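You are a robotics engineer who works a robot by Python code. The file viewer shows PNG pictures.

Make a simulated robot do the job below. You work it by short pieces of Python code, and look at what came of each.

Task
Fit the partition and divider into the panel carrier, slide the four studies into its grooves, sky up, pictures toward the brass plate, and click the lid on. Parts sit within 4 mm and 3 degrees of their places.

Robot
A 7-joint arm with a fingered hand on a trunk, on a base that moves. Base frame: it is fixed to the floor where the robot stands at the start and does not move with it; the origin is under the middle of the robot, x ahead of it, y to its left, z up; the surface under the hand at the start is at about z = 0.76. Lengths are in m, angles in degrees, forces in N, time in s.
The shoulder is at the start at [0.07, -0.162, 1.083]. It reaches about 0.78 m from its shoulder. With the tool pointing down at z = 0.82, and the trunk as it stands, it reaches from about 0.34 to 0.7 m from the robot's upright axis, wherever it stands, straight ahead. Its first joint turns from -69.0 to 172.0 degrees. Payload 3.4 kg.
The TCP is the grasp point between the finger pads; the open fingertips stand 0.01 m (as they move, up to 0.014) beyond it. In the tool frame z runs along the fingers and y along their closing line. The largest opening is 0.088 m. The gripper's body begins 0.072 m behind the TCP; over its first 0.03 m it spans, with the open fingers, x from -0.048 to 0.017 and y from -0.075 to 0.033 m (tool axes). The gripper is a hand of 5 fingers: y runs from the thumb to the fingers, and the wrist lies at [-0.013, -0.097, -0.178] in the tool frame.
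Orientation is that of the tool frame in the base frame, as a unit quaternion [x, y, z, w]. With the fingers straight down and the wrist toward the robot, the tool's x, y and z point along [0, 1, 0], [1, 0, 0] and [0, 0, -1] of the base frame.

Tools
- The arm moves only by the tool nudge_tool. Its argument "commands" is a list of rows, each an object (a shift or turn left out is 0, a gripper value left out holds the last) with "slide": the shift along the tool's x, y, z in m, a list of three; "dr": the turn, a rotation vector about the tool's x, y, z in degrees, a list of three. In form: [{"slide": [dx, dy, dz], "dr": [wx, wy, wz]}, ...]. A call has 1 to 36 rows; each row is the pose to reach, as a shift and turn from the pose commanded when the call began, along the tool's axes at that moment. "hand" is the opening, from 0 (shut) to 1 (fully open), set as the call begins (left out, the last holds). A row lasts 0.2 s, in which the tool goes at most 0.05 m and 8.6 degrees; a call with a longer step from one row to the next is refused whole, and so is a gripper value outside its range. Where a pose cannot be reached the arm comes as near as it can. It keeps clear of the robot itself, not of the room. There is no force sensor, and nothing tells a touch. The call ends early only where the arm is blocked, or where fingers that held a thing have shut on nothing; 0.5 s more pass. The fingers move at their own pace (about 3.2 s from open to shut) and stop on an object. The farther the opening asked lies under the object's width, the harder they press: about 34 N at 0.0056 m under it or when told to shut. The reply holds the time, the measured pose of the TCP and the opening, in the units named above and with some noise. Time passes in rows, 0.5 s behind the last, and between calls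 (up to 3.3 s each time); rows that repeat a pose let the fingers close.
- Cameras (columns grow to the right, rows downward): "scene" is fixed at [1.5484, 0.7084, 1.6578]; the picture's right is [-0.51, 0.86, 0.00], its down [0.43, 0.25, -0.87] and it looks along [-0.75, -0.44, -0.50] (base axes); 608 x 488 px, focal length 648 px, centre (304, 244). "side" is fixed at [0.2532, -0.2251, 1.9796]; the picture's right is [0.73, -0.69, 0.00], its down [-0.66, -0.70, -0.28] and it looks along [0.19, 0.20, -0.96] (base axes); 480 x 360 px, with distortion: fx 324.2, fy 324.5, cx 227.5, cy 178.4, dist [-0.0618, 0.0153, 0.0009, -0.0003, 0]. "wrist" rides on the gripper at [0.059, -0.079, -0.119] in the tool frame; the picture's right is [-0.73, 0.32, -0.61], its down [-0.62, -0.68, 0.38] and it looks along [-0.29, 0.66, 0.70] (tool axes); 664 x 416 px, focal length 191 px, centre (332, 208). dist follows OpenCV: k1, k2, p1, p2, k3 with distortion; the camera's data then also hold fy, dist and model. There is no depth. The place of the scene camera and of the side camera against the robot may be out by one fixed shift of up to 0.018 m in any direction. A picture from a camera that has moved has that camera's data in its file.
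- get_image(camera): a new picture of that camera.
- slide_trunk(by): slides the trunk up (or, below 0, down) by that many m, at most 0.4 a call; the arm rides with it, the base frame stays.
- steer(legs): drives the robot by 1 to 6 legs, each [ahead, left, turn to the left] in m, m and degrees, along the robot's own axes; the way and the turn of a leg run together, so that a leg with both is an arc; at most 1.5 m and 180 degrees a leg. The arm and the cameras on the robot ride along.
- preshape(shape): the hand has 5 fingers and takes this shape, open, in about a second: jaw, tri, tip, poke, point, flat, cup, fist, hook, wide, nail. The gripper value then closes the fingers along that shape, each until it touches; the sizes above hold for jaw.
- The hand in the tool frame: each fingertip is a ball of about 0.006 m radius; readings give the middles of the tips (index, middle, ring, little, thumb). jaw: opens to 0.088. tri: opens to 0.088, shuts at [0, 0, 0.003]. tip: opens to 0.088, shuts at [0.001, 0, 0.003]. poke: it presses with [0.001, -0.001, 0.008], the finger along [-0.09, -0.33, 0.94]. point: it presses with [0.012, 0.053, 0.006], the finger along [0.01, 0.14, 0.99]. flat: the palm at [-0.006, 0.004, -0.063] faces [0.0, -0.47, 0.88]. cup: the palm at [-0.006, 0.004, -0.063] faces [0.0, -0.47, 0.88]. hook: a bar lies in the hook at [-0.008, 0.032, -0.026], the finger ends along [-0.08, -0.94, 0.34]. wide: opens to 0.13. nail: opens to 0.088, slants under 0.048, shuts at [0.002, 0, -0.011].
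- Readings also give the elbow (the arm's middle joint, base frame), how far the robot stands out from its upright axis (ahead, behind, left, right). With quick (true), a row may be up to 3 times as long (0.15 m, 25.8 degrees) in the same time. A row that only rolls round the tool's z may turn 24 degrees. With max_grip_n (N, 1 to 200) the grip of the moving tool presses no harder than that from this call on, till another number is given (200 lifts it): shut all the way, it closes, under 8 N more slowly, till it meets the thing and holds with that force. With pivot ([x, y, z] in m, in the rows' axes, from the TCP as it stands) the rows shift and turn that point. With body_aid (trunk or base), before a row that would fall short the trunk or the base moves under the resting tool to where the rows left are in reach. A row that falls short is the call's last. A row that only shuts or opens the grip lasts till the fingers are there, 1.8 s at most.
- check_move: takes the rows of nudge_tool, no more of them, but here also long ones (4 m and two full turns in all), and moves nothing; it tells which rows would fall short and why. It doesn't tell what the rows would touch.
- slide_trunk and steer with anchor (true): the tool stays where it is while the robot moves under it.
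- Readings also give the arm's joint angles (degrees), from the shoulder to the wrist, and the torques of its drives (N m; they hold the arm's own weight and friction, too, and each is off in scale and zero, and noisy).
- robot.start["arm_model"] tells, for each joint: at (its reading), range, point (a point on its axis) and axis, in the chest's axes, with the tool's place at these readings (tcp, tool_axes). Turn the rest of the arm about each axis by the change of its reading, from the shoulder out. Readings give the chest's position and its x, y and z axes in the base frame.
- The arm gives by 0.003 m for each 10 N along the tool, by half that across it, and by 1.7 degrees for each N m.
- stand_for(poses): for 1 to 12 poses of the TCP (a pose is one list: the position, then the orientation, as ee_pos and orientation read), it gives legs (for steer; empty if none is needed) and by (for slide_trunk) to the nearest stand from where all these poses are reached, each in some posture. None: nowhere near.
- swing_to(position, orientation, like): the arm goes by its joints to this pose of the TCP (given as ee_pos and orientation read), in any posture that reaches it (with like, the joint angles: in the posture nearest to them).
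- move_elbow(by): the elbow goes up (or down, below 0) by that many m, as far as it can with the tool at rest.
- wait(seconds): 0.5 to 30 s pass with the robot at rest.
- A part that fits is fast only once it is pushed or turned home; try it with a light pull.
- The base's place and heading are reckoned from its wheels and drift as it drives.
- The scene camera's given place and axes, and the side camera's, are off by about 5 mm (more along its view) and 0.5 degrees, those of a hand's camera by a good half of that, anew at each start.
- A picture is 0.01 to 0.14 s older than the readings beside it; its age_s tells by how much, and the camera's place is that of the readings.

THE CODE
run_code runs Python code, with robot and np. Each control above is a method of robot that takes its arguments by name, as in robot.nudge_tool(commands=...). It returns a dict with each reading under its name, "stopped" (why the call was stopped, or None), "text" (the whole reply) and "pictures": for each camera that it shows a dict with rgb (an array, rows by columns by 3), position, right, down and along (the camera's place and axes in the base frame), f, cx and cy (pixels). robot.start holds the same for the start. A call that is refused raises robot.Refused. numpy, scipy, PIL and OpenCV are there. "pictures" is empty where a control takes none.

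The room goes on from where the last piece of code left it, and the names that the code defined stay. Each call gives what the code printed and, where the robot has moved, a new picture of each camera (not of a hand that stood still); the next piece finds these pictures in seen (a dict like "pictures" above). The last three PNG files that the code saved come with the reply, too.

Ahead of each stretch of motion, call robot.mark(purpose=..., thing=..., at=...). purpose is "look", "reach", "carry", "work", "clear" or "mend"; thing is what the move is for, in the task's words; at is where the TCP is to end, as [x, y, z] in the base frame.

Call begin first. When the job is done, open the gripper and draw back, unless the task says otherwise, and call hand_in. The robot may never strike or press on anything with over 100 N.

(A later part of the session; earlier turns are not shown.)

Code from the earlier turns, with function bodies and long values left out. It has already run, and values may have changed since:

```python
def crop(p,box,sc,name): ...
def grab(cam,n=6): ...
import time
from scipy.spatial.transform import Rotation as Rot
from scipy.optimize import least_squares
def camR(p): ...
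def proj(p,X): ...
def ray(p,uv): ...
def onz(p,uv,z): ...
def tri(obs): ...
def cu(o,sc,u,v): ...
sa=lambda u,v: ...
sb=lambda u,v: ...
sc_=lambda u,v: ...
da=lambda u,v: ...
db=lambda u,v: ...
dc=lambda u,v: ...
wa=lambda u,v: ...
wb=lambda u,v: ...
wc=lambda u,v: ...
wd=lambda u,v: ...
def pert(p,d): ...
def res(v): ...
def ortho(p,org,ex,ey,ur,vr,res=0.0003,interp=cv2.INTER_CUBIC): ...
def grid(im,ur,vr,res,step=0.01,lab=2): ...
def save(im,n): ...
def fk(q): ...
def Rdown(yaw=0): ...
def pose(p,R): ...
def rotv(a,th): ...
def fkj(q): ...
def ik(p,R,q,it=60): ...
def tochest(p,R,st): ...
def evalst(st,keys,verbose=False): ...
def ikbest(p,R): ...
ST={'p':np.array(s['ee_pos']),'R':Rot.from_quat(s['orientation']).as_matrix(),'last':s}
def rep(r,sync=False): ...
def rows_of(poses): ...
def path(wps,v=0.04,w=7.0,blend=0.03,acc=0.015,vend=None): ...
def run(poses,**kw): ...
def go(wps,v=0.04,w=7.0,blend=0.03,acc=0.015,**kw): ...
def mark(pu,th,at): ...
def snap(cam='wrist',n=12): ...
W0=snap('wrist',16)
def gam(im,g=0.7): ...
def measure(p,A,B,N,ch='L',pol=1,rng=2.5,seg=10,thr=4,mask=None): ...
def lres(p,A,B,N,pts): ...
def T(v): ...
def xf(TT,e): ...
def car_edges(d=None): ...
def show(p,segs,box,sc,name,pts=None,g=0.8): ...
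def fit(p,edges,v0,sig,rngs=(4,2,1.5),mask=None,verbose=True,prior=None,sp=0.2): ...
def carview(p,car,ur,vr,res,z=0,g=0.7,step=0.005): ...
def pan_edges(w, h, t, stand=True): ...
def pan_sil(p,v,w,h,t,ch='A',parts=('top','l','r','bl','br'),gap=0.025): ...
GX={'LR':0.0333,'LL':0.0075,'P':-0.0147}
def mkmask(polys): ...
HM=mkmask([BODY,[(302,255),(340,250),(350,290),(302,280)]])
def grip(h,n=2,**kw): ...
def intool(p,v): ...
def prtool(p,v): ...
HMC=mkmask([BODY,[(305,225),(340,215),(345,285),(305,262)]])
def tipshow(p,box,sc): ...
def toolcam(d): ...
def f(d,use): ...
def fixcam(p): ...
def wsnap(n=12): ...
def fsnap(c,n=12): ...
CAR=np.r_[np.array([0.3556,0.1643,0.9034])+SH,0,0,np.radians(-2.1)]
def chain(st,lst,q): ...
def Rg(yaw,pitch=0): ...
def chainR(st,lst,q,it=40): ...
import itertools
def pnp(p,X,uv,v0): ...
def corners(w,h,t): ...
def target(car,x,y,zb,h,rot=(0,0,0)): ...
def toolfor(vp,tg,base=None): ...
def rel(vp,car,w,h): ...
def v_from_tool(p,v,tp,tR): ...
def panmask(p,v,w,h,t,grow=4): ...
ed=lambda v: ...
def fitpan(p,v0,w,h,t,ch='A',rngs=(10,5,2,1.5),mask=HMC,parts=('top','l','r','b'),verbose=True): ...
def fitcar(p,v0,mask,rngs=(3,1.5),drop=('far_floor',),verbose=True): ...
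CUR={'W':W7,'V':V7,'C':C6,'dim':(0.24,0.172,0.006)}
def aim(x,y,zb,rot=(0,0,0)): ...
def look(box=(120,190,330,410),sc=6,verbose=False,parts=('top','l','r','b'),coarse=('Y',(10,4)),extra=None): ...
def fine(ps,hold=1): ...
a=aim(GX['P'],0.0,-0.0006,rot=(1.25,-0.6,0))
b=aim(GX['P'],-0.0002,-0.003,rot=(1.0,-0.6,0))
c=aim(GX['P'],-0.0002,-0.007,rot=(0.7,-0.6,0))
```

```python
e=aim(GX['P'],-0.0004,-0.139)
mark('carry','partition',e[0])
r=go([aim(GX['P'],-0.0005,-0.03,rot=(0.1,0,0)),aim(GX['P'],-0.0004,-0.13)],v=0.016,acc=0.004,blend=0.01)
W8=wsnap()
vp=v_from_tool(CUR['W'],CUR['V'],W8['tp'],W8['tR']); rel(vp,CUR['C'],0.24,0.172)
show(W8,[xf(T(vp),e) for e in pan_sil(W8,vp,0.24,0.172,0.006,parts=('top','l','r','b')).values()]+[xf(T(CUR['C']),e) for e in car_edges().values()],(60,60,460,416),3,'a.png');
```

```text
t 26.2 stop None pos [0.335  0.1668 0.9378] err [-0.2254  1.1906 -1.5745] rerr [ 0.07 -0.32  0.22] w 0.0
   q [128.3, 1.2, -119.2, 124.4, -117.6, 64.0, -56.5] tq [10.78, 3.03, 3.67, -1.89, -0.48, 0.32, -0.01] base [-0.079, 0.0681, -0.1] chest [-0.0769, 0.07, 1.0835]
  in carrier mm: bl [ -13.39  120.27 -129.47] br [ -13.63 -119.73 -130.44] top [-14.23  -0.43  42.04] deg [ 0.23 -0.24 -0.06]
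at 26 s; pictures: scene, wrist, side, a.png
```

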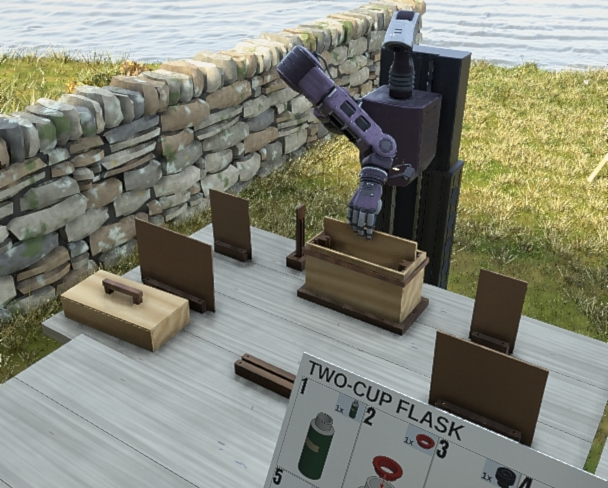

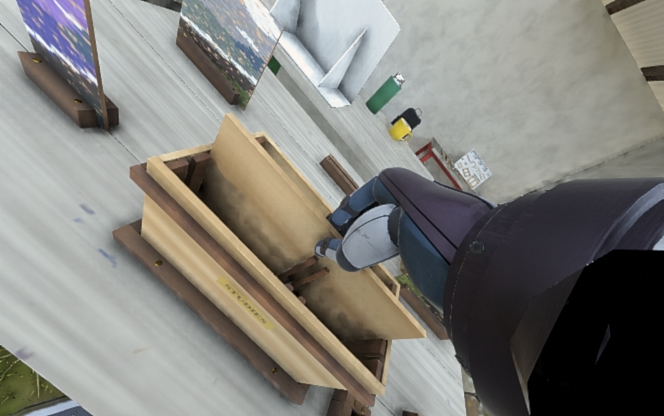

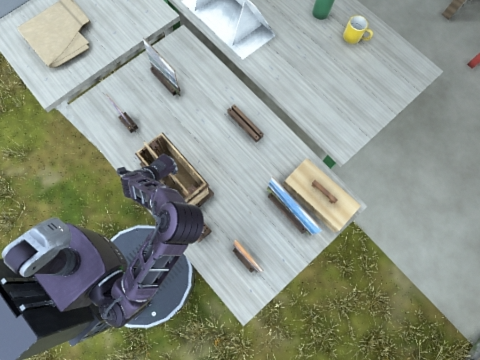

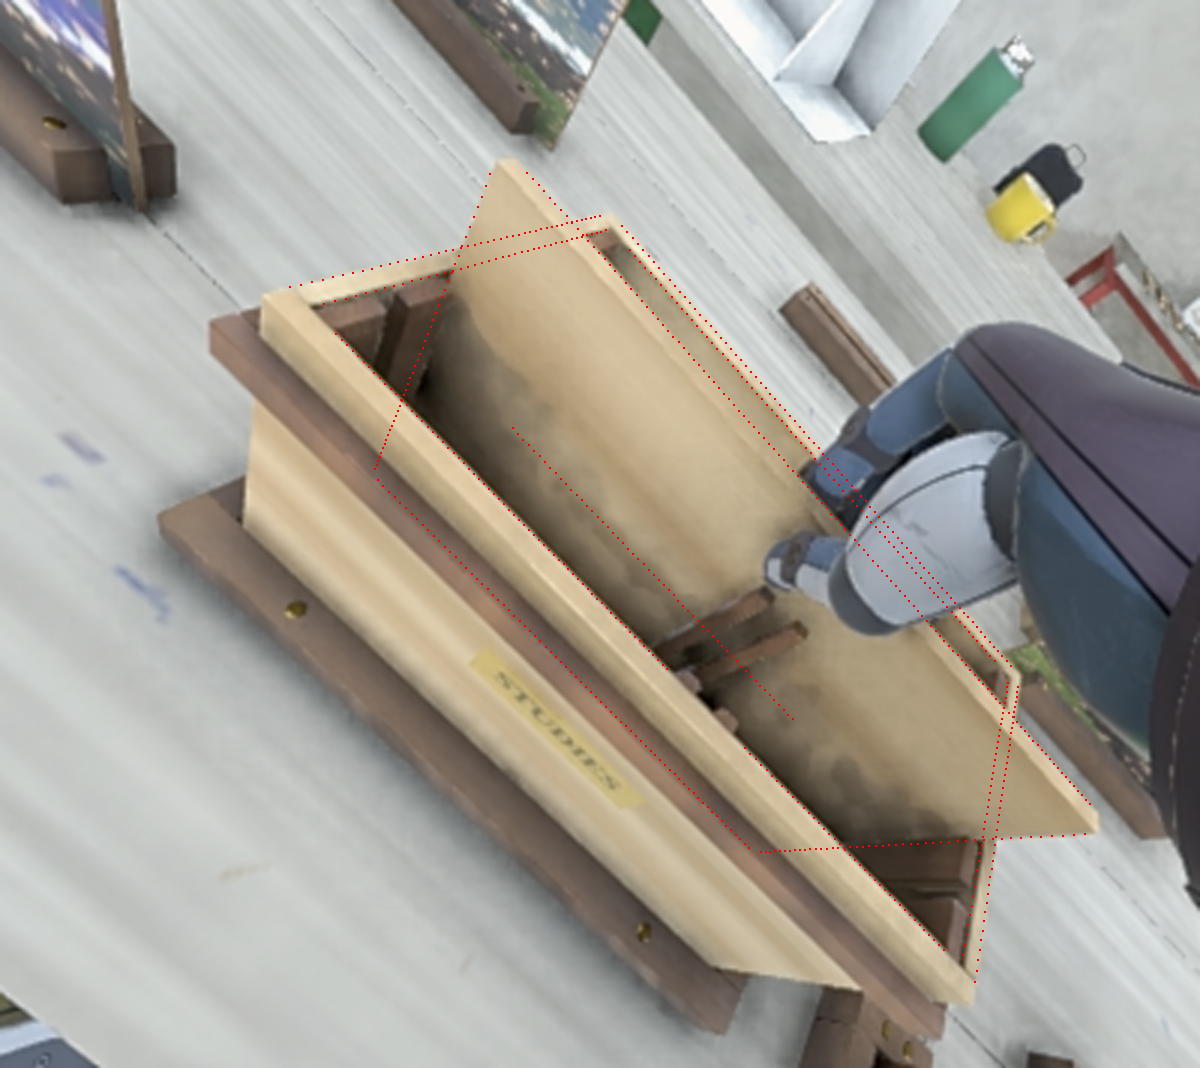

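```python
def carfit_close(W,C0,mask,verbose=False):
    return fitcar(W,C0,mask,rngs=(4,2,1.5),verbose=verbose)
def topcheck(W,x,w,h,t,y=0,name='a.png',extra=None,ztop=None,ch='A'):
    """height of a seated panel's top above the rim"""
    C=CUR['C']; tg=target(C,x,y,ztop-h,h); V=np.r_[tg[0],C[3:]]
    m=panmask(W,V,w,ztop,t)|HMC
    if extra: m=m|extra(W)
    C,M2,E2=carfit_close(W,C,m); tg=target(C,x,y,ztop-h,h); V=np.r_[tg[0],C[3:]]
    ed=lambda v:pan_sil(W,v,w,ztop,t,ch,parts=('top','l','r'))
    V,M=fit(W,ed,V,[.0007,.001,.005,.01,.004,.005],mask=HMC,rngs=(4,2),verbose=False); rel(V,C,w,h); prtool(W,V); print('  car',C[:3],np.degrees(C[3:]).round(2))
    show(W,[xf(T(V),e) for e in ed(V).values()]+E2,(60,60,460,416),3,name,np.vstack(list(M.values())+list(M2.values())))
    return V,C
topcheck(W8,GX['P'],0.24,0.172,0.006,ztop=0.042)
mark('work','partition',ST['p']+[0,0,-0.0125])
r=go([(ST['p']+[0,0,-0.0125],None)],v=0.005,acc=0.003)
W9=wsnap(); V9,C9=topcheck(W9,GX['P'],0.24,0.172,0.006,ztop=0.032)
```

```text
in carrier mm: bl [ -13.9   120.61 -129.76] br [ -13.9  -119.38 -131.18] top [-13.99  -0.41  41.53] deg [ 0.34 -0.03  0.  ]
  in hand (x fwd,y left,z up) mm [ 2.06  0.96 12.65] deg [ -0.74   7.28 -12.64]
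  car [0.3492 0.1669 0.909 ] [ 0.03 -0.11 -2.07]
t 27.4 stop None pos [0.335  0.166  0.9267] err [-0.2254  0.3906 -0.1745] rerr [ 0.07 -0.32  0.22] w 0.0
   q [126.6, 0.4, -120.1, 124.5, -119.7, 64.6, -54.9] tq [9.44, 1.74, 3.26, -2.15, -0.47, 0.15, 0.0] base [-0.079, 0.0681, -0.1] chest [-0.0771, 0.07, 1.0835]
  in carrier mm: bl [ -14.25  119.69 -141.63] br [ -14.12 -120.31 -141.56] top [-14.26  -0.26  30.41] deg [-0.02 -0.03  0.03]
  in hand (x fwd,y left,z up) mm [ 1.89  1.01 12.84] deg [ -1.11   7.31 -12.55]
  car [0.3491 0.167  0.9095] [ 0.02 -0.2  -2.06]
at 27 s; pictures: scene, wrist, side, a.png
```

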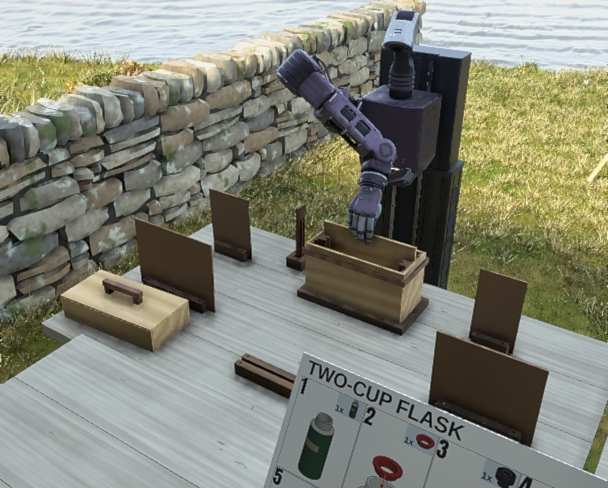

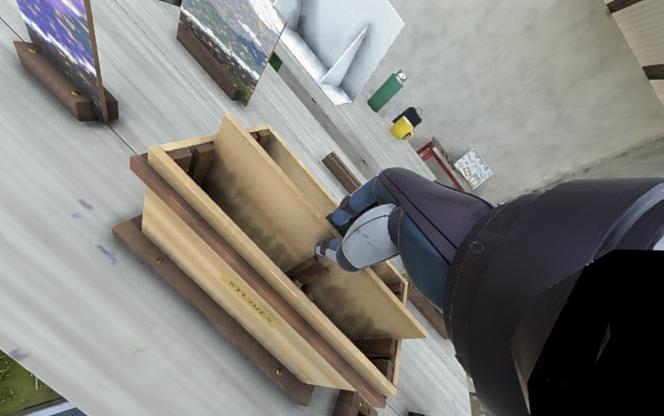

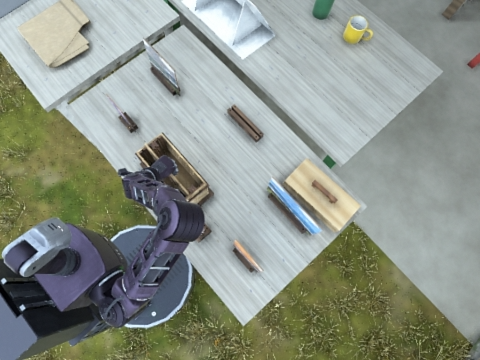

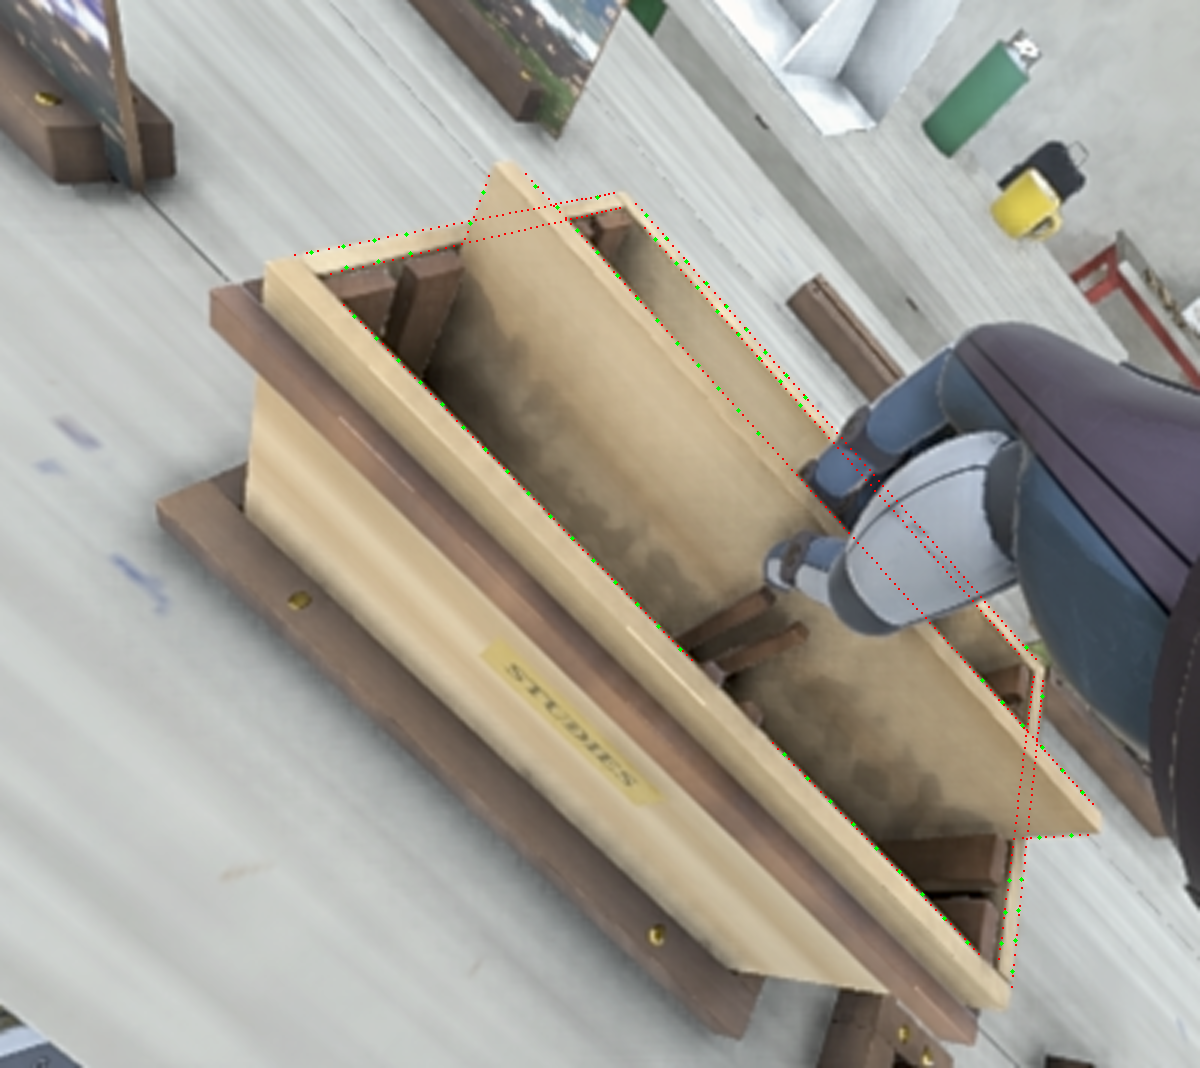

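```python
qn=np.radians(ST['last']['joint angles']); t0=time.time()
def chainR(st,lst,q,it=40):
    ms=[];qs=[]
    for p,R in lst:
        q,m,pts=ik(*tochest(p,R,st),q,it); ms.append(round(m)); qs.append(np.degrees(q).round())
    return ms,qs
for yw,pt in [(90,0),(90,15),(90,-15),(-90,0),(-90,15)]:
    res_=[]
    lst=[([0.282,-0.05,0.92],Rg(yw,pt)),([0.282,-0.05,0.99],Rg(yw,pt)),([0.29,0.0,1.09],Rg(yw,pt)),([0.314,0.152,1.085],Rg(yw-2,pt)),([0.314,0.152,0.93],Rg(yw-2,pt))]
    G=itertools.product((-0.02,-0.08,-0.14),(-0.25,-0.15,-0.05,0.05),(0,15,30),(0.0,0.12,0.24)) if yw>0 else itertools.product((-0.02,-0.08,-0.14,-0.2),(0.07,0.17,0.27,0.37,0.47),(0,-20,-40),(0.0,0.12,0.24))
    for st in G:
        ms,qs=chainR(st,lst,qn,30); res_.append((min(ms),st,ms))
    res_.sort(reverse=True); print(yw,pt,Rg(yw,pt)[:,2])
    for x in res_[:4]+[x for x in res_ if x[1][2]==0][:2]: print('   ',x)
print(time.time()-t0)
```

```text
90 0 [ 0.  0. -1.]
    (14, (-0.08, -0.15, 30, 0.24), [19, 15, 14, 22, 27])
    (13, (-0.02, -0.15, 15, 0.24), [16, 13, 13, 24, 21])
    (12, (-0.02, -0.25, 30, 0.24), [12, 18, 20, 26, 21])
    (11, (-0.02, -0.05, 0, 0.24), [17, 14, 11, 22, 20])
    (11, (-0.02, -0.05, 0, 0.24), [17, 14, 11, 22, 20])
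    (6, (-0.02, -0.15, 0, 0.12), [18, 14, 12, 6, 6])
90 15 [-0.2588  0.     -0.9659]
    (11, (-0.02, -0.15, 30, 0.24), [24, 14, 11, 20, 18])
    (6, (-0.02, -0.25, 30, 0.12), [21, 16, 21, 9, 6])
    (3, (-0.02, -0.15, 30, 0.12), [8, 3, 11, 17, 20])
    (-6, (-0.02, -0.15, 15, 0.12), [9, -6, 2, 7, 4])
    (-37, (-0.02, -0.05, 0, 0.0), [-37, -22, 4, 11, 10])
    (-40, (-0.02, -0.05, 0, 0.24), [-30, -40, 0, 8, 1])
90 -15 [ 0.2588 -0.     -0.9659]
    (12, (-0.14, -0.15, 15, 0.24), [13, 20, 23, 12, 17])
    (11, (-0.08, -0.25, 30, 0.12), [15, 11, 22, 17, 24])
    (11, (-0.14, -0.05, 15, 0.24), [11, 13, 14, 22, 23])
    (9, (-0.08, -0.05, 0, 0.24), [9, 16, 14, 22, 21])
    (9, (-0.08, -0.05, 0, 0.24), [9, 16, 14, 22, 21])
    (7, (-0.14, -0.05, 0, 0.24), [15, 14, 11, 7, 14])
-90 0 [ 0.  0. -1.]
    (7, (-0.02, 0.47, -40, 0.12), [10, 9, 7, 9, 9])
    (7, (-0.02, 0.37, -40, 0.12), [8, 8, 9, 9, 7])
    (7, (-0.08, 0.47, -40, 0.12), [12, 10, 7, 7, 7])
    (6, (-0.02, 0.47, -40, 0.24), [15, 12, 8, 10, 6])
    (1, (-0.08, 0.17, 0, 0.24), [2, 1, 3, 5, 3])
    (1, (-0.14, 0.17, 0, 0.24), [4, 3, 3, 1, 1])
-90 15 [ 0.2588  0.     -0.9659]
    (10, (-0.08, 0.47, -40, 0.12), [17, 15, 12, 12, 10])
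    (9, (-0.02, 0.47, -40, 0.12), [14, 12, 10, 13, 9])
    (9, (-0.08, 0.47, -40, 0.0), [14, 13, 9, 9, 12])
    (9, (-0.14, 0.47, -40, 0.24), [28, 21, 15, 10, 9])
    (4, (-0.08, 0.47, 0, 0.12), [9, 4, 17, 6, 6])
    (1, (-0.14, 0.17, 0, 0.24), [1, 1, 2, 5, 2])
17.559081315994263
at 27 s; pictures: none, as the robot has not moved
```

```python
mark('clear','partition',[0.32,0.13,1.0])
r=run([(ST['p'],ST['R'])]+path([(ST['p']+[0,0,0.05],None),([0.31,0.12,1.0],Rg(50))],v=0.03,acc=0.01,blend=0.02),hand=0.3)
W10=wsnap()
mark('reach','divider',[0.282,-0.05,0.925])
r=rep(robot.slide_trunk(by=0.24,anchor=True),sync=True)
r=rep(robot.steer(legs=[[0.02,-0.13,0]]),sync=True)
r=rep(robot.preshape(shape='tri')); print(r['fingertips'])
W11=wsnap()
print(robot.check_move(commands=rows_of(path([([0.282,-0.05,0.97],Rg(90,-10))])))['text'])
crop(W10,(0,0,664,416),2,'a.png');crop(W11,(0,0,664,416),2,'b.png')
```

```text
t 31.0 stop None pos [0.3092 0.1213 0.9986] err [-0.8  1.3 -1.4] rerr [ 0.11 -0.04  0.01] w 0.0272
   q [135.3, 24.4, -118.7, 126.8, -92.6, 36.2, -122.9] tq [9.83, 0.09, 4.0, -2.22, -0.12, -0.22, 0.04] base [-0.079, 0.0681, -0.1] chest [-0.077, 0.069, 1.0827]
t 34.9 stop None pos [0.3108 0.1202 0.9986] err [ 0.8  0.2 -1.4] rerr [0.04 0.11 0.01] w 0.0272
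   q [93.2, 20.4, -126.9, 122.1, -152.8, 45.1, -95.6] tq [11.65, 0.24, 4.5, 1.09, -0.27, 0.0, 0.0] base [-0.079, 0.0681, -0.1] chest [-0.0768, 0.0687, 1.3207]
t 36.7 stop None pos [ 0.3298 -0.0112  0.9992] err [  19.  -131.4    0.6] rerr [0. 0. 0.] w 0.0272
   q [93.3, 20.5, -126.9, 122.2, -152.7, 45.1, -95.6] tq [11.33, -0.16, 4.59, 0.83, -0.29, -0.08, 0.0] base [-0.0592, -0.0569, 0.1] chest [-0.0563, -0.0624, 1.3219]
t 37.6 stop None pos [ 0.3303 -0.0113  0.9969] err [ 0.5 -0.1 -2.3] rerr [0. 0. 0.] w 0.0867
   q [93.3, 20.5, -126.9, 122.2, -152.7, 45.2, -95.6] tq [11.36, -0.1, 4.19, 0.77, -0.33, -0.09, 0.01] base [-0.0592, -0.057, 0.1] chest [-0.0562, -0.0616, 1.321]
[[0.0069, 0.0474, 0.0031], [-0.0071, 0.0498, 0.0026], [-0.0204, -0.0066, -0.0429], [-0.0306, -0.0073, -0.0486], [0.0006, -0.0501, 0.0007]]
every row is in reach
fingertips at the last pose, as now bent (base frame): [[0.276, -0.002, 0.965], [0.29, 0.0, 0.968], [0.296, -0.056, 1.015], [0.304, -0.056, 1.023], [0.283, -0.099, 0.969]]
at 38 s; pictures: scene, wrist, side, a.png, b.png
```

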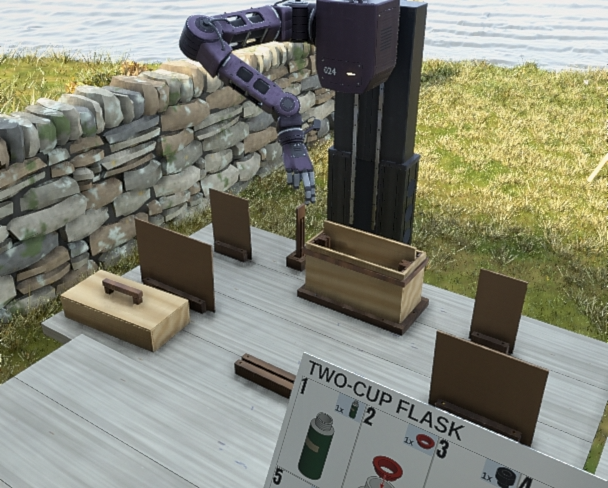

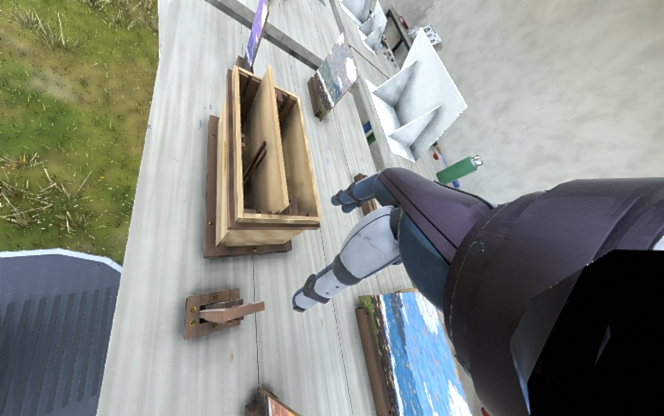

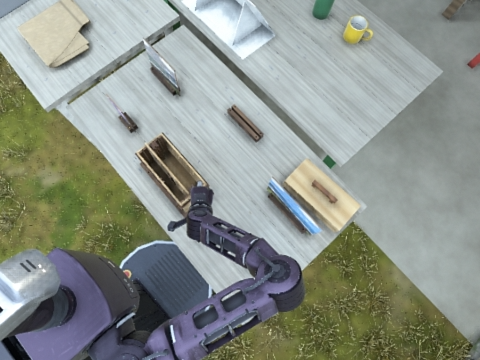

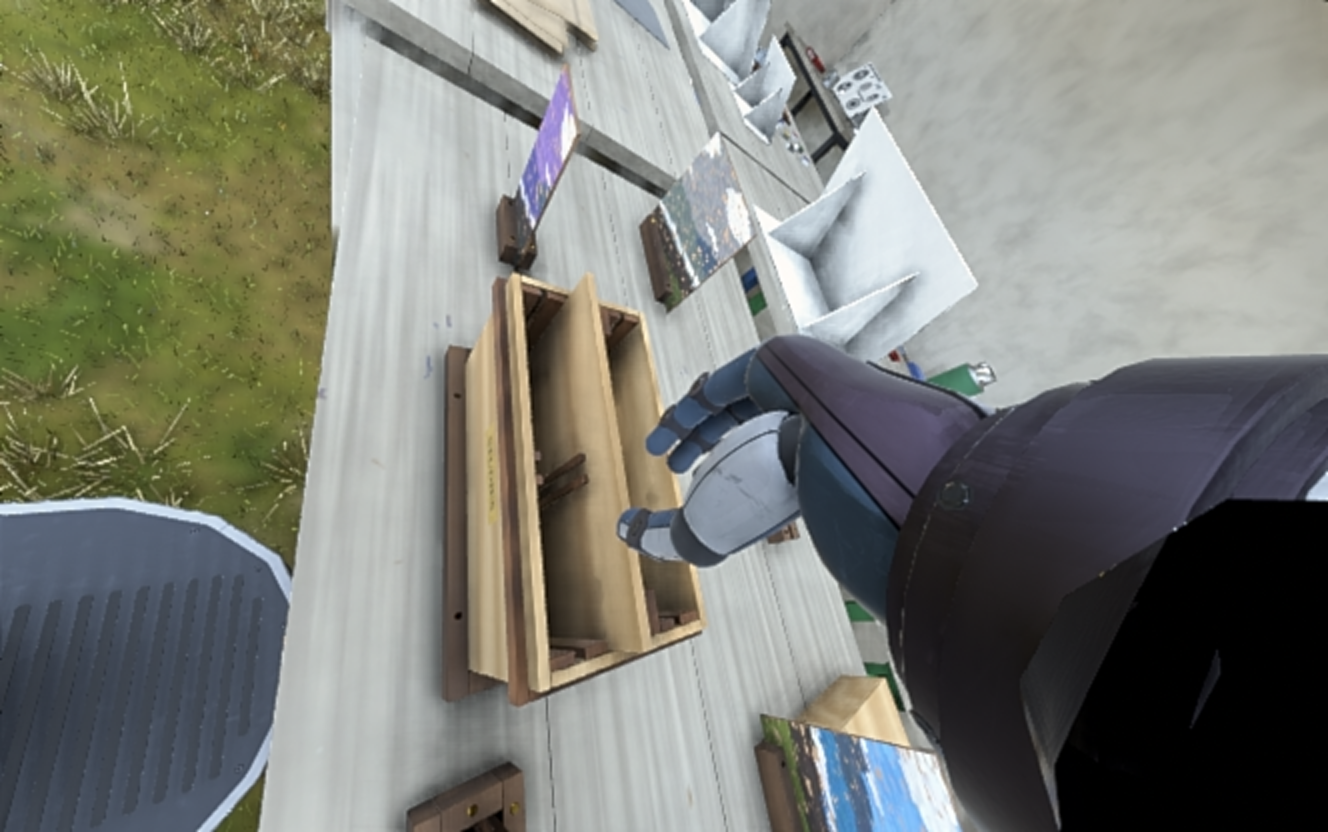

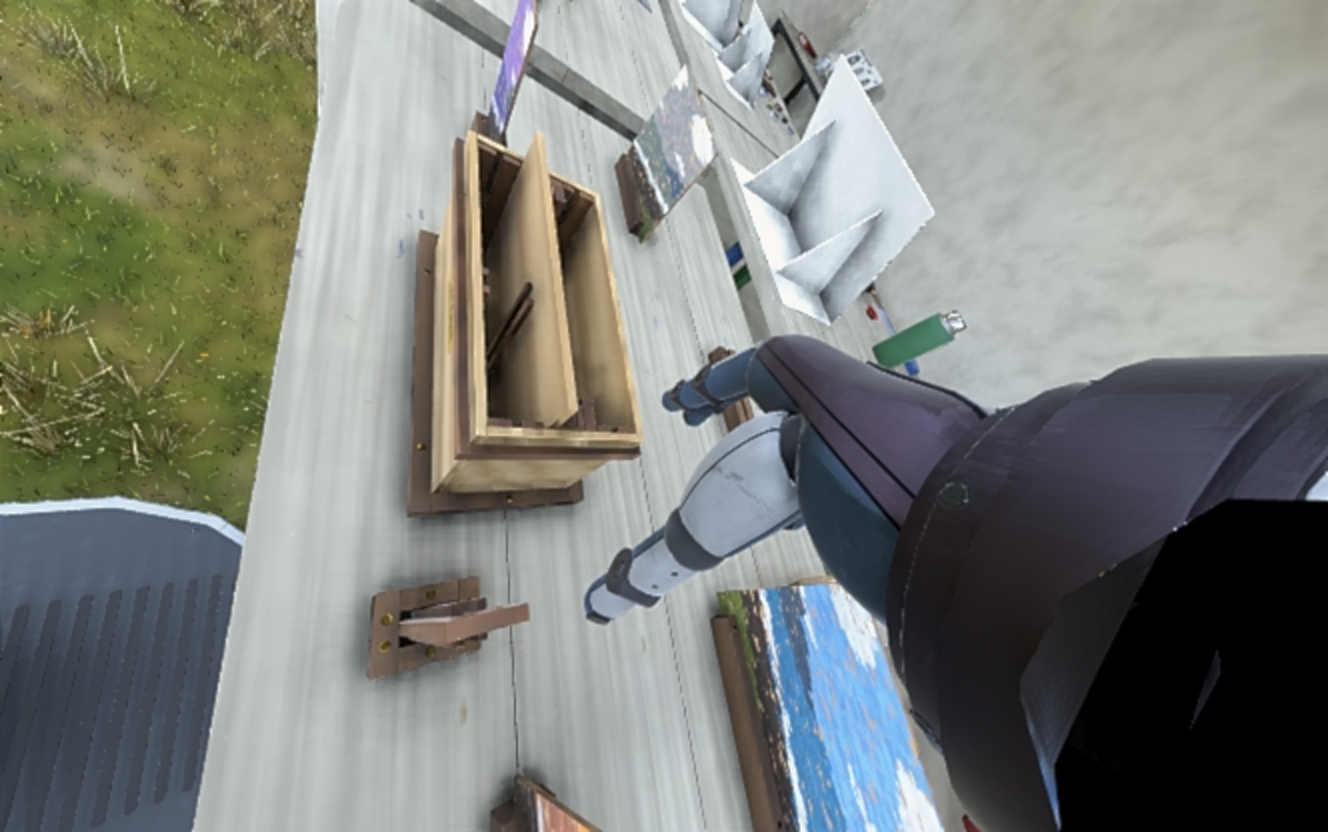

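```python
def partmask(W,C=None):
    C=CUR['C'] if C is None else C
    return panmask(W,np.r_[target(C,GX['P'],0,0,0.0305)[0],C[3:]],0.24,0.0305,0.006,grow=2)
C10,M,E=fitcar(W10,CAR,partmask(W10)|HM,rngs=(4,2,1.5))
C11,M,E=fitcar(W11,CAR,partmask(W11)|HM,rngs=(4,2,1.5),drop=('far_floor','r_out')); CUR['C']=C11
crop(gam(W11['rgb']),(175,275,275,350),12,'a.png')
save(np.vstack([carview(W10,C10,(-0.135,0.135),(-0.065,0.065),0.00022,-0.001,step=0.01),carview(W11,C11,(-0.135,0.135),(-0.065,0.065),0.00022,-0.001,step=0.01)]),'b.png')
crop(gam(W0['rgb']),(265,310,340,360),14,'c.png')
```

```text
far_in n5 0.07/0.06; near_in1 n8 -0.01/0.05; near_in2 n7 -0.03/0.07; l_in n2 0.12/0.04; r_in n4 -0.27/0.09; far_out n5 -0.23/0.11; l_out n3 0.01/0.10; r_out n6 0.24/0.22
  pos [0.3486 0.1683 0.9098] rot [ 0.01  0.08 -2.25] extra [] sd [0.11 0.1  0.2 ] [0.09 0.09 0.06] []
  far_in n11 0.06/0.10; near_in1 n5 0.00/0.08; near_in2 n5 -0.08/0.07; l_in n2 -0.09/0.02; r_in n5 0.05/0.11; far_out n10 -0.19/0.07; l_out n3 0.27/0.12
  pos [0.348  0.1674 0.908 ] rot [ 0.14  0.11 -2.11] extra [] sd [0.14 0.2  0.26] [0.07 0.1  0.06] []
at 38 s; pictures: a.png, b.png, c.png
```

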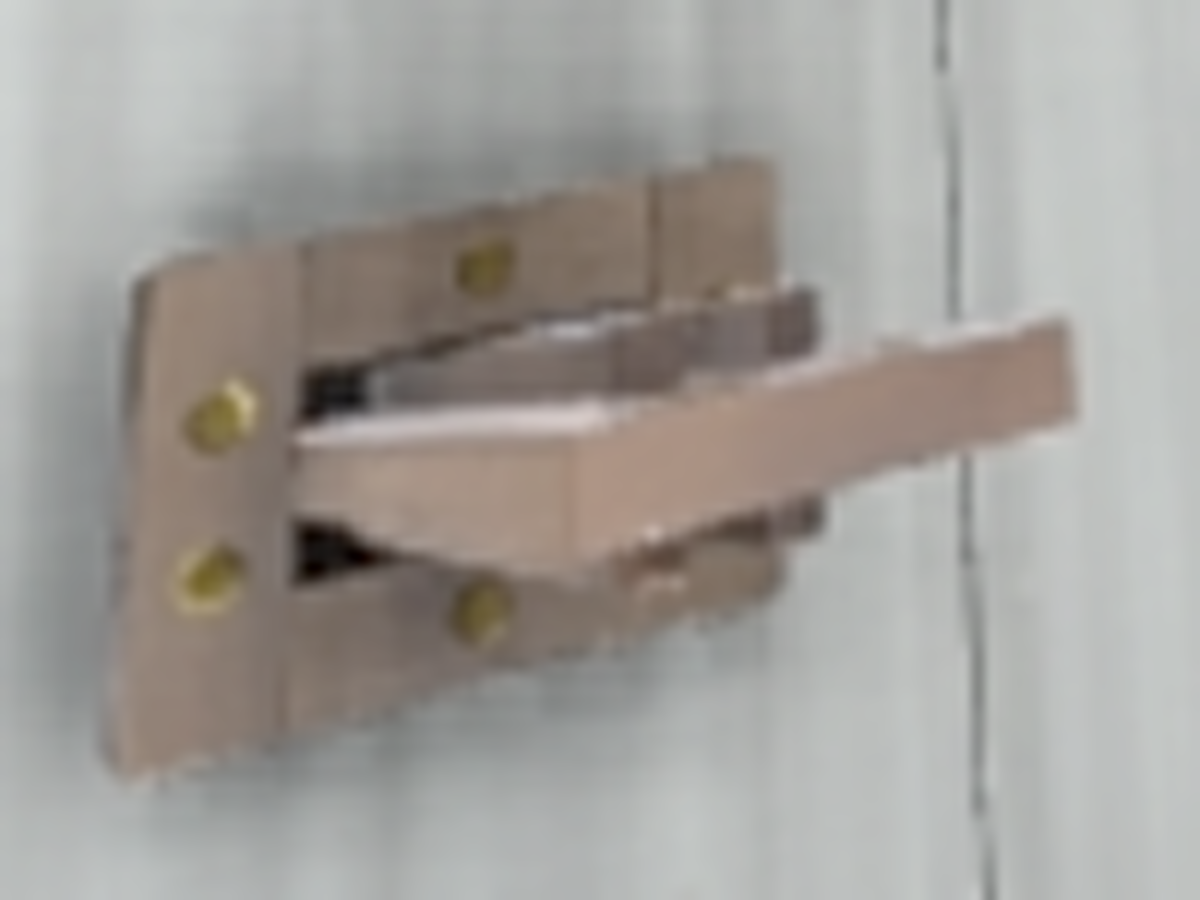

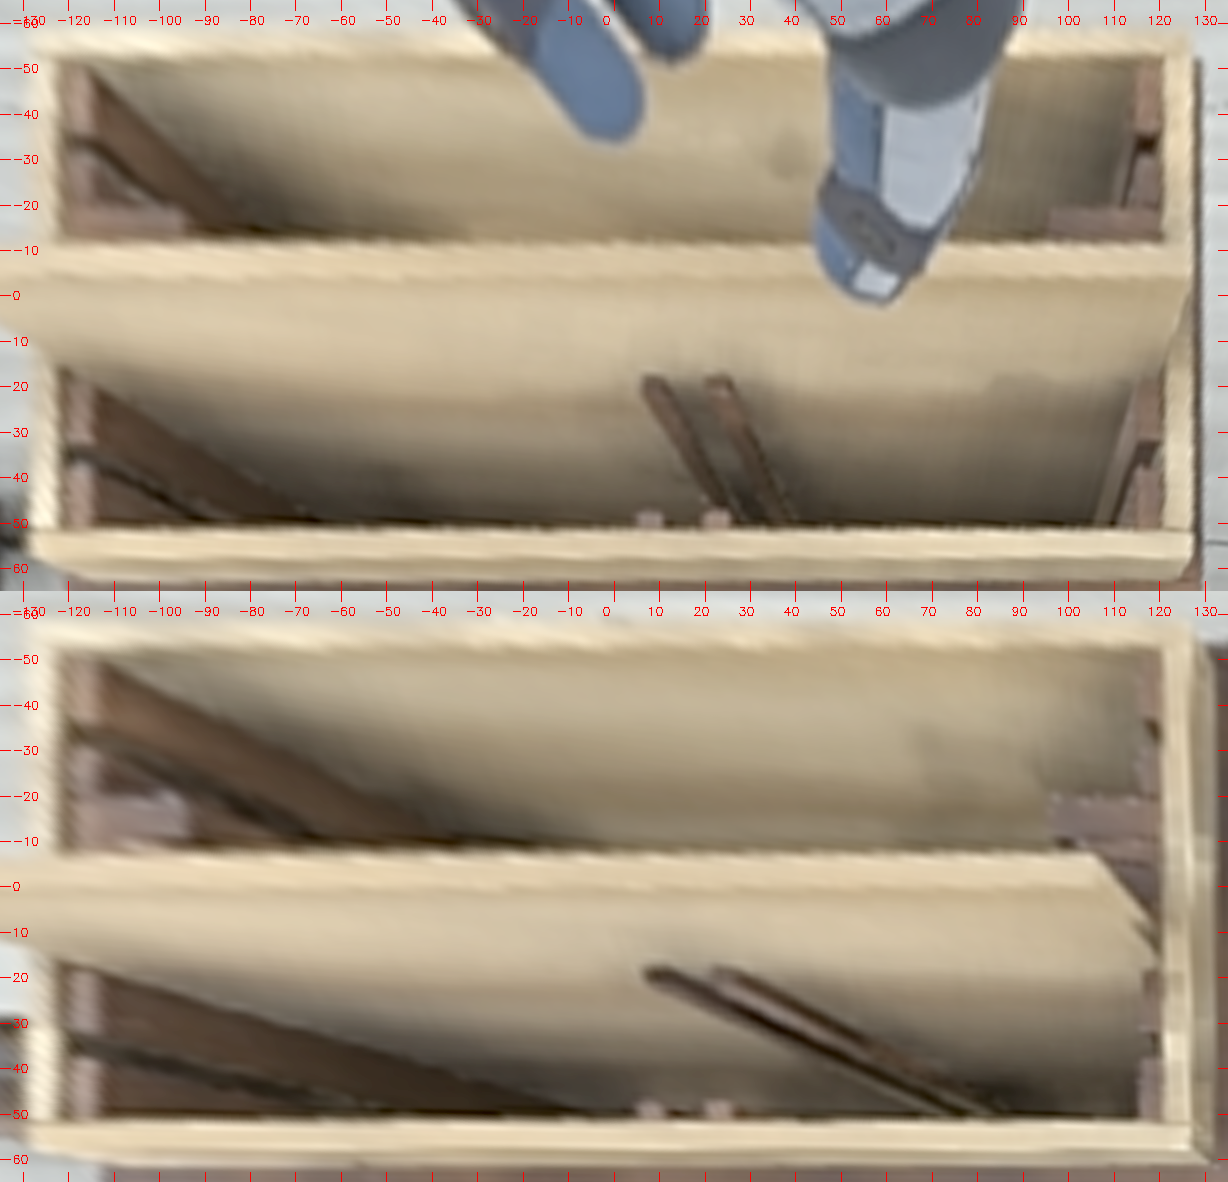

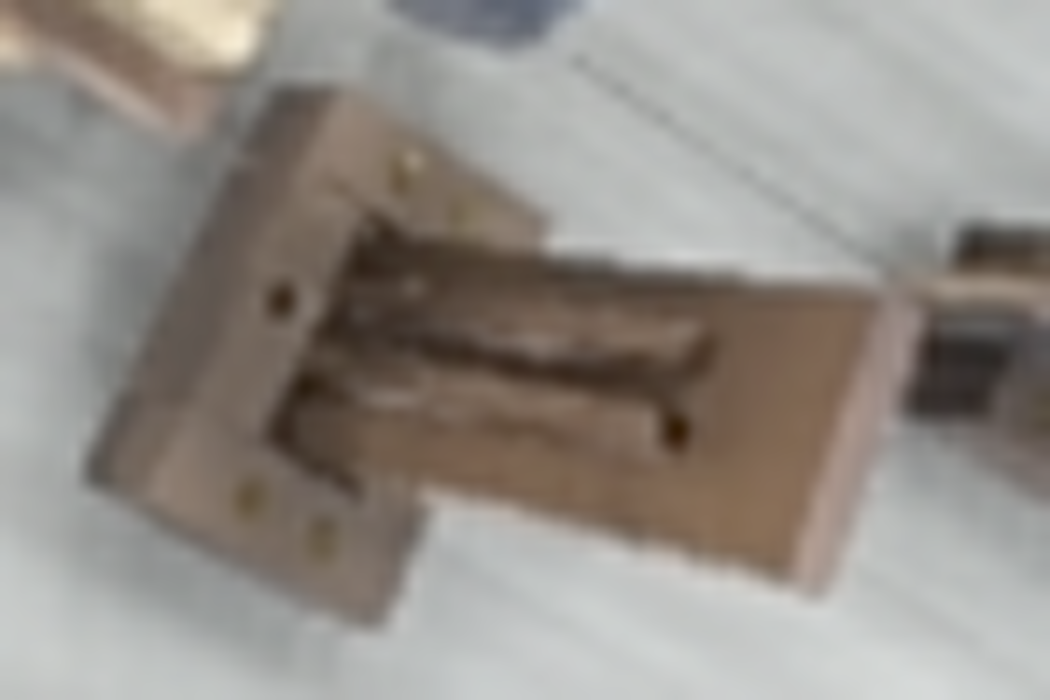

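```python
GX['S']=-0.0348
dv=np.array([tri([(W11,cu((175,275),12,*a)),(W0,cu((265,310),14,*b))])[0] for a,b in [((575,432),(790,588)),((573,565),(822,597)),((1080,418),(920,305)),((1068,318),(885,290))]])
print(dv,dv.mean(0))
zt=dv[:,2].mean()
d2=np.array([onz(W11,cu((175,275),12,*a),zt) for a in [(575,432),(573,565),(1080,418),(1068,318)]]);print(d2,d2.mean(0))
print([onz(W11,cu((175,275),12,*a),0.79) for a in [(303,370),(295,585),(153,275),(120,780),(775,158),(658,300)]])
```

```text
[[ 0.2632 -0.0461  0.9314]
 [ 0.2641 -0.0544  0.9268]
 [ 0.2982 -0.055   0.9282]
 [ 0.2973 -0.0477  0.9297]] [ 0.2807 -0.0508  0.929 ]
[[ 0.2635 -0.0462  0.929 ]
 [ 0.2631 -0.0542  0.929 ]
 [ 0.2971 -0.0547  0.929 ]
 [ 0.2969 -0.0476  0.929 ]] [ 0.2801 -0.0507  0.929 ]
[array([ 0.2626, -0.0389,  0.79  ]), array([ 0.2619, -0.06  ,  0.79  ]), array([ 0.2491, -0.0258,  0.79  ]), array([ 0.2472, -0.0732,  0.79  ]), array([ 0.3118, -0.0275,  0.79  ]), array([ 0.2979, -0.0406,  0.79  ])]
at 38 s; pictures: none, as the robot has not moved
```

```python
mark('reach','divider',[0.279,-0.051,0.924])
r=go([([0.277,-0.051,0.962],Rg(88,-10))],v=0.03,w=6,hand=0.3); print(r['fingertips'])
W12=wsnap(); S12=fsnap('S')
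crop(gam(W12['rgb']),(200,200,360,350),7,'a.png'); crop(gam(S12['rgb']),(270,140,340,280),8,'b.png')
```

```text
t 39.8 stop None pos [ 0.2773 -0.0515  0.9619] err [ 0.3 -0.5 -0.1] rerr [-0.06  0.02  0.04] w 0.0265
   q [81.6, 33.6, -124.5, 125.9, -151.9, 33.1, -148.1] tq [10.34, -0.28, 3.68, 1.71, -0.07, -0.43, 0.05] base [-0.0592, -0.057, 0.1] chest [-0.0576, -0.062, 1.3215]
[[0.0083, 0.0187, 0.0042], [-0.0068, 0.0195, 0.0033], [-0.021, -0.0066, -0.0459], [-0.0308, -0.0064, -0.0525], [0.0002, -0.0203, 0.0023]]
at 40 s; pictures: scene, wrist, side, a.png, b.png
```

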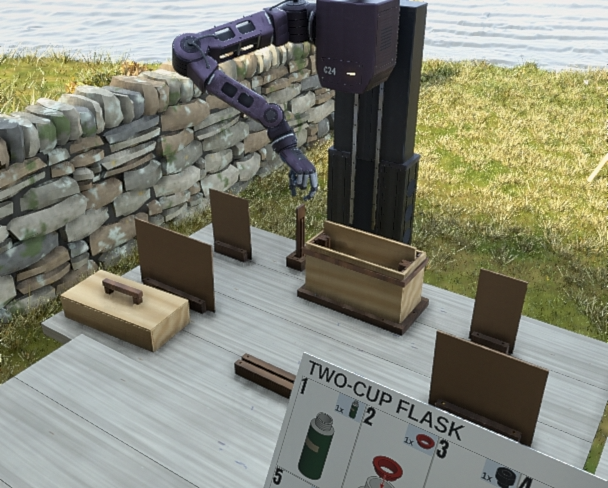

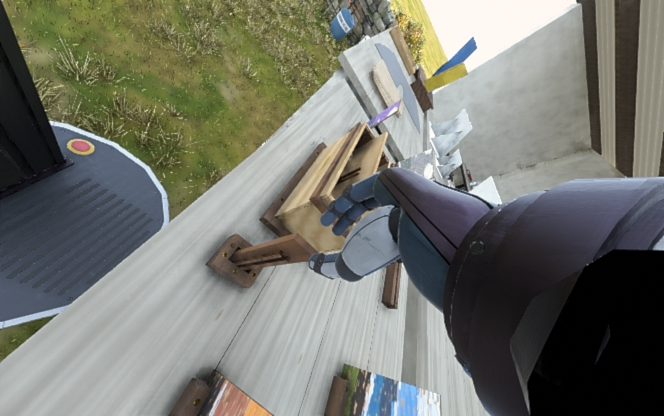

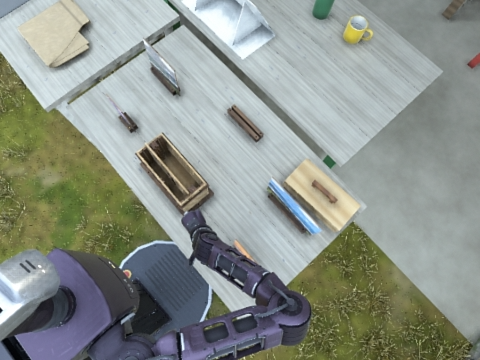

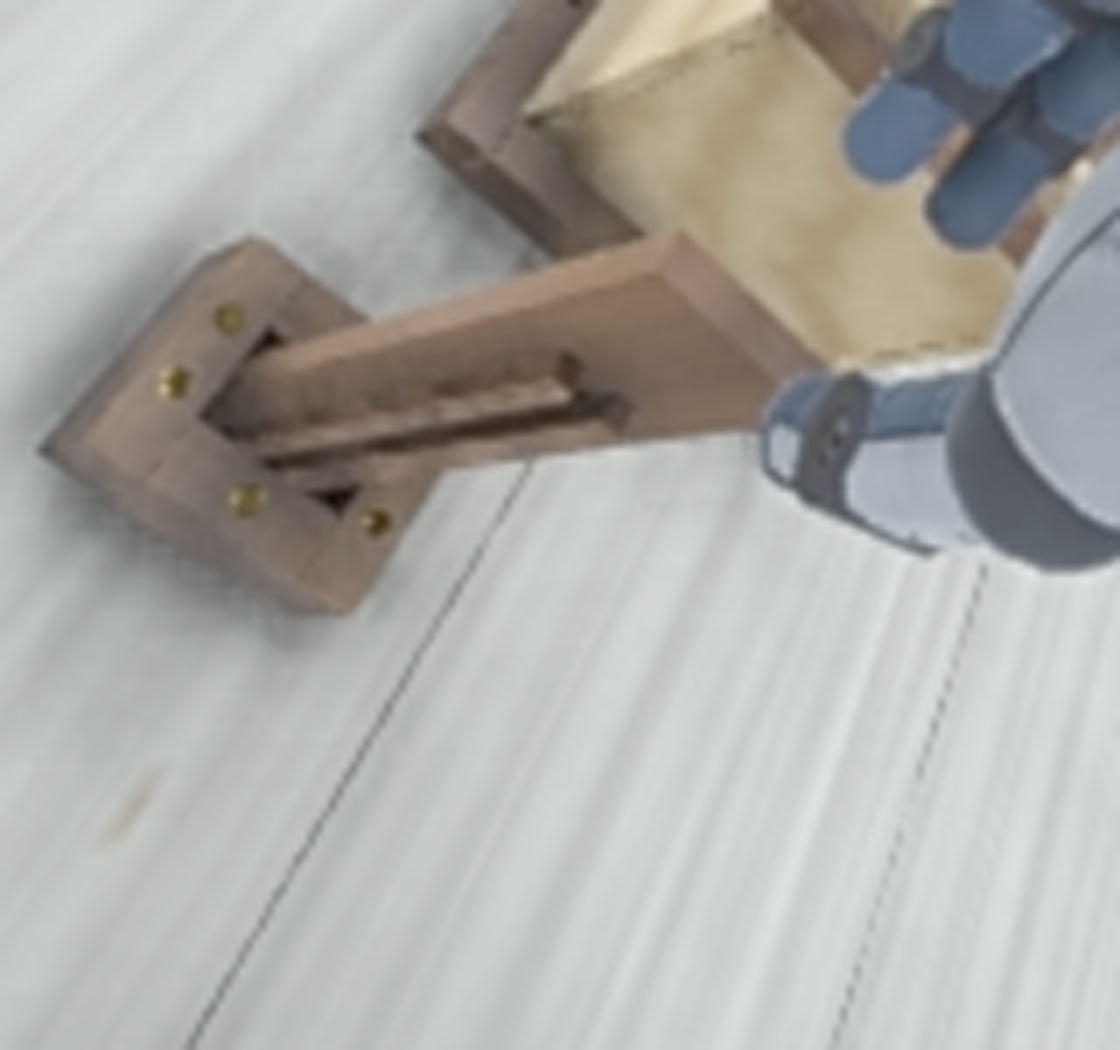

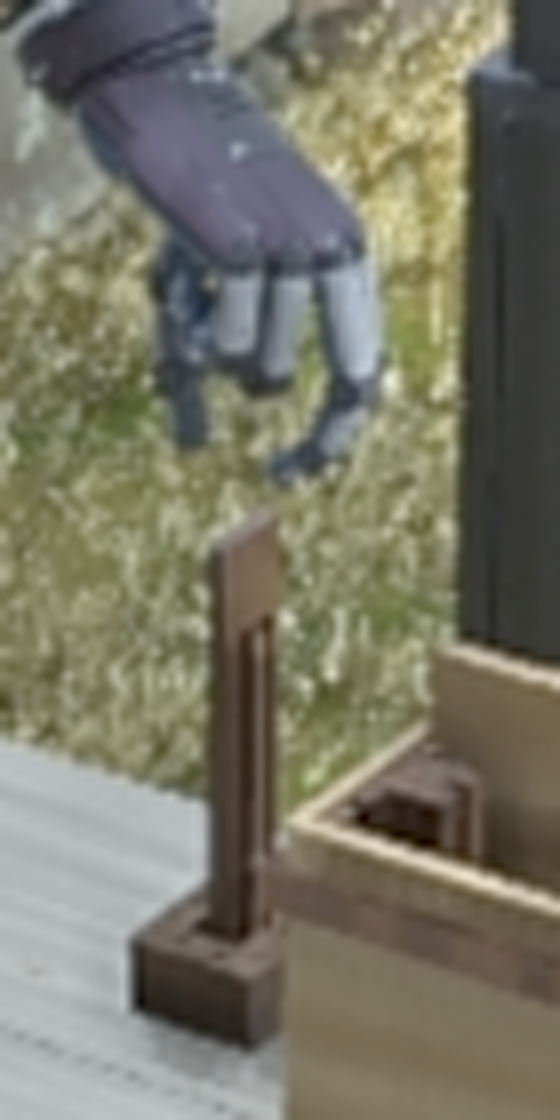

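```python
print(tri([(W11,cu((175,275),12,575,432)),(W12,cu((200,200),7,680,230))]),tri([(W11,cu((175,275),12,573,565)),(W12,cu((200,200),7,658,270))]))
def fitmulti(views,v0,sig,rngs=(3,1.5),sp=0.2):
    v=np.array(v0,float); pr=v.copy(); sig=np.array(sig,float)
    for rg in rngs:
        MM=[]
        for p,edges,mask in views:
            M={k:measure(p,*xf(T(v),e),e[3],e[4],rg,mask=mask,seg=8) for k,e in edges(v).items()}; MM.append({k:m for k,m in M.items() if len(m)})
        def f(z):
            vv=pr+z*sig; r=np.concatenate([lres(p,*xf(T(vv),E[k]),m) for (p,edges,mask),M in zip(views,MM) for E in [edges(vv)] for k,m in M.items()])/sp
            return np.r_[np.sign(r)*np.sqrt(4*np.log1p(r*r/4)),z]
        o=least_squares(f,(v-pr)/sig); v=pr+o.x*sig
    for (p,edges,mask),M in zip(views,MM):
        E=edges(v); print('  '+'; '.join('%s n%d %.2f/%.2f'%(k,len(m),np.median(r),r.std()) for k,m in M.items() for r in [lres(p,*xf(T(v),E[k]),m)]))
    sd=np.sqrt(np.diag(np.linalg.inv(o.jac.T@o.jac)))*sig
    print('  pos',v[:3],'zyx',Rot.from_rotvec(v[3:6]).as_euler('ZYX',degrees=True).round(2),'extra',v[6:],'sd',(sd*1000).round(2))
    return v,MM
DIV=np.r_[0.279,-0.051,0.934,0,0,np.radians(88),0.033,0.0065]
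e11=lambda v:{'tl':((v[7]/2,-v[6]/2+.002,0),(v[7]/2,-.004,0),(1,0,0),'A',1),'tr':((-v[7]/2,-v[6]/2+.002,0),(-v[7]/2,-.002,0),(1,0,0),'A',1),'tf':((-v[7]/2+.001,-v[6]/2,0),(v[7]/2-.001,-v[6]/2,0),(0,1,0),'A',1),'tn':((-v[7]/2+.001,v[6]/2,0),(v[7]/2-.001,v[6]/2,0),(0,1,0),'A',1)}
e12=lambda v:pan_sil(W12,v,v[6],0.14,v[7],parts=('top','l','r'))
DIV,MM=fitmulti([(W11,e11,None),(W12,e12,HM)],DIV,[.003,.003,.004,.02,.02,.04,.002,.001])
show(W12,[xf(T(DIV),e) for e in e12(DIV).values()],(200,200,360,350),7,'a.png',np.vstack(list(MM[1].values())));
show(W11,[xf(T(DIV),e) for e in e11(DIV).values()],(175,275,275,350),10,'b.png',np.vstack(list(MM[0].values())));
print(T(DIV)[1]@[0,0,-0.172]+DIV[:3])
```

```text
(array([ 0.2631, -0.0462,  0.9316]), [0.0001, 0.0001]) (array([ 0.2623, -0.0538,  0.9334]), [0.0, 0.0])
  tl n1 0.01/0.00; tr n1 -0.06/0.00; tf n1 -0.04/0.00; tn n1 -0.09/0.00
  top n2 -0.04/0.03; l n7 0.06/0.17; r n5 -0.05/0.06
  pos [ 0.2795 -0.0503  0.932 ] zyx [86.95  0.06  0.14] extra [0.0331 0.0072] sd [ 0.15  0.15  0.37  1.71 12.91 15.03  0.2   0.21]
[ 0.279  -0.0505  0.76  ]
at 40 s; pictures: a.png, b.png
```

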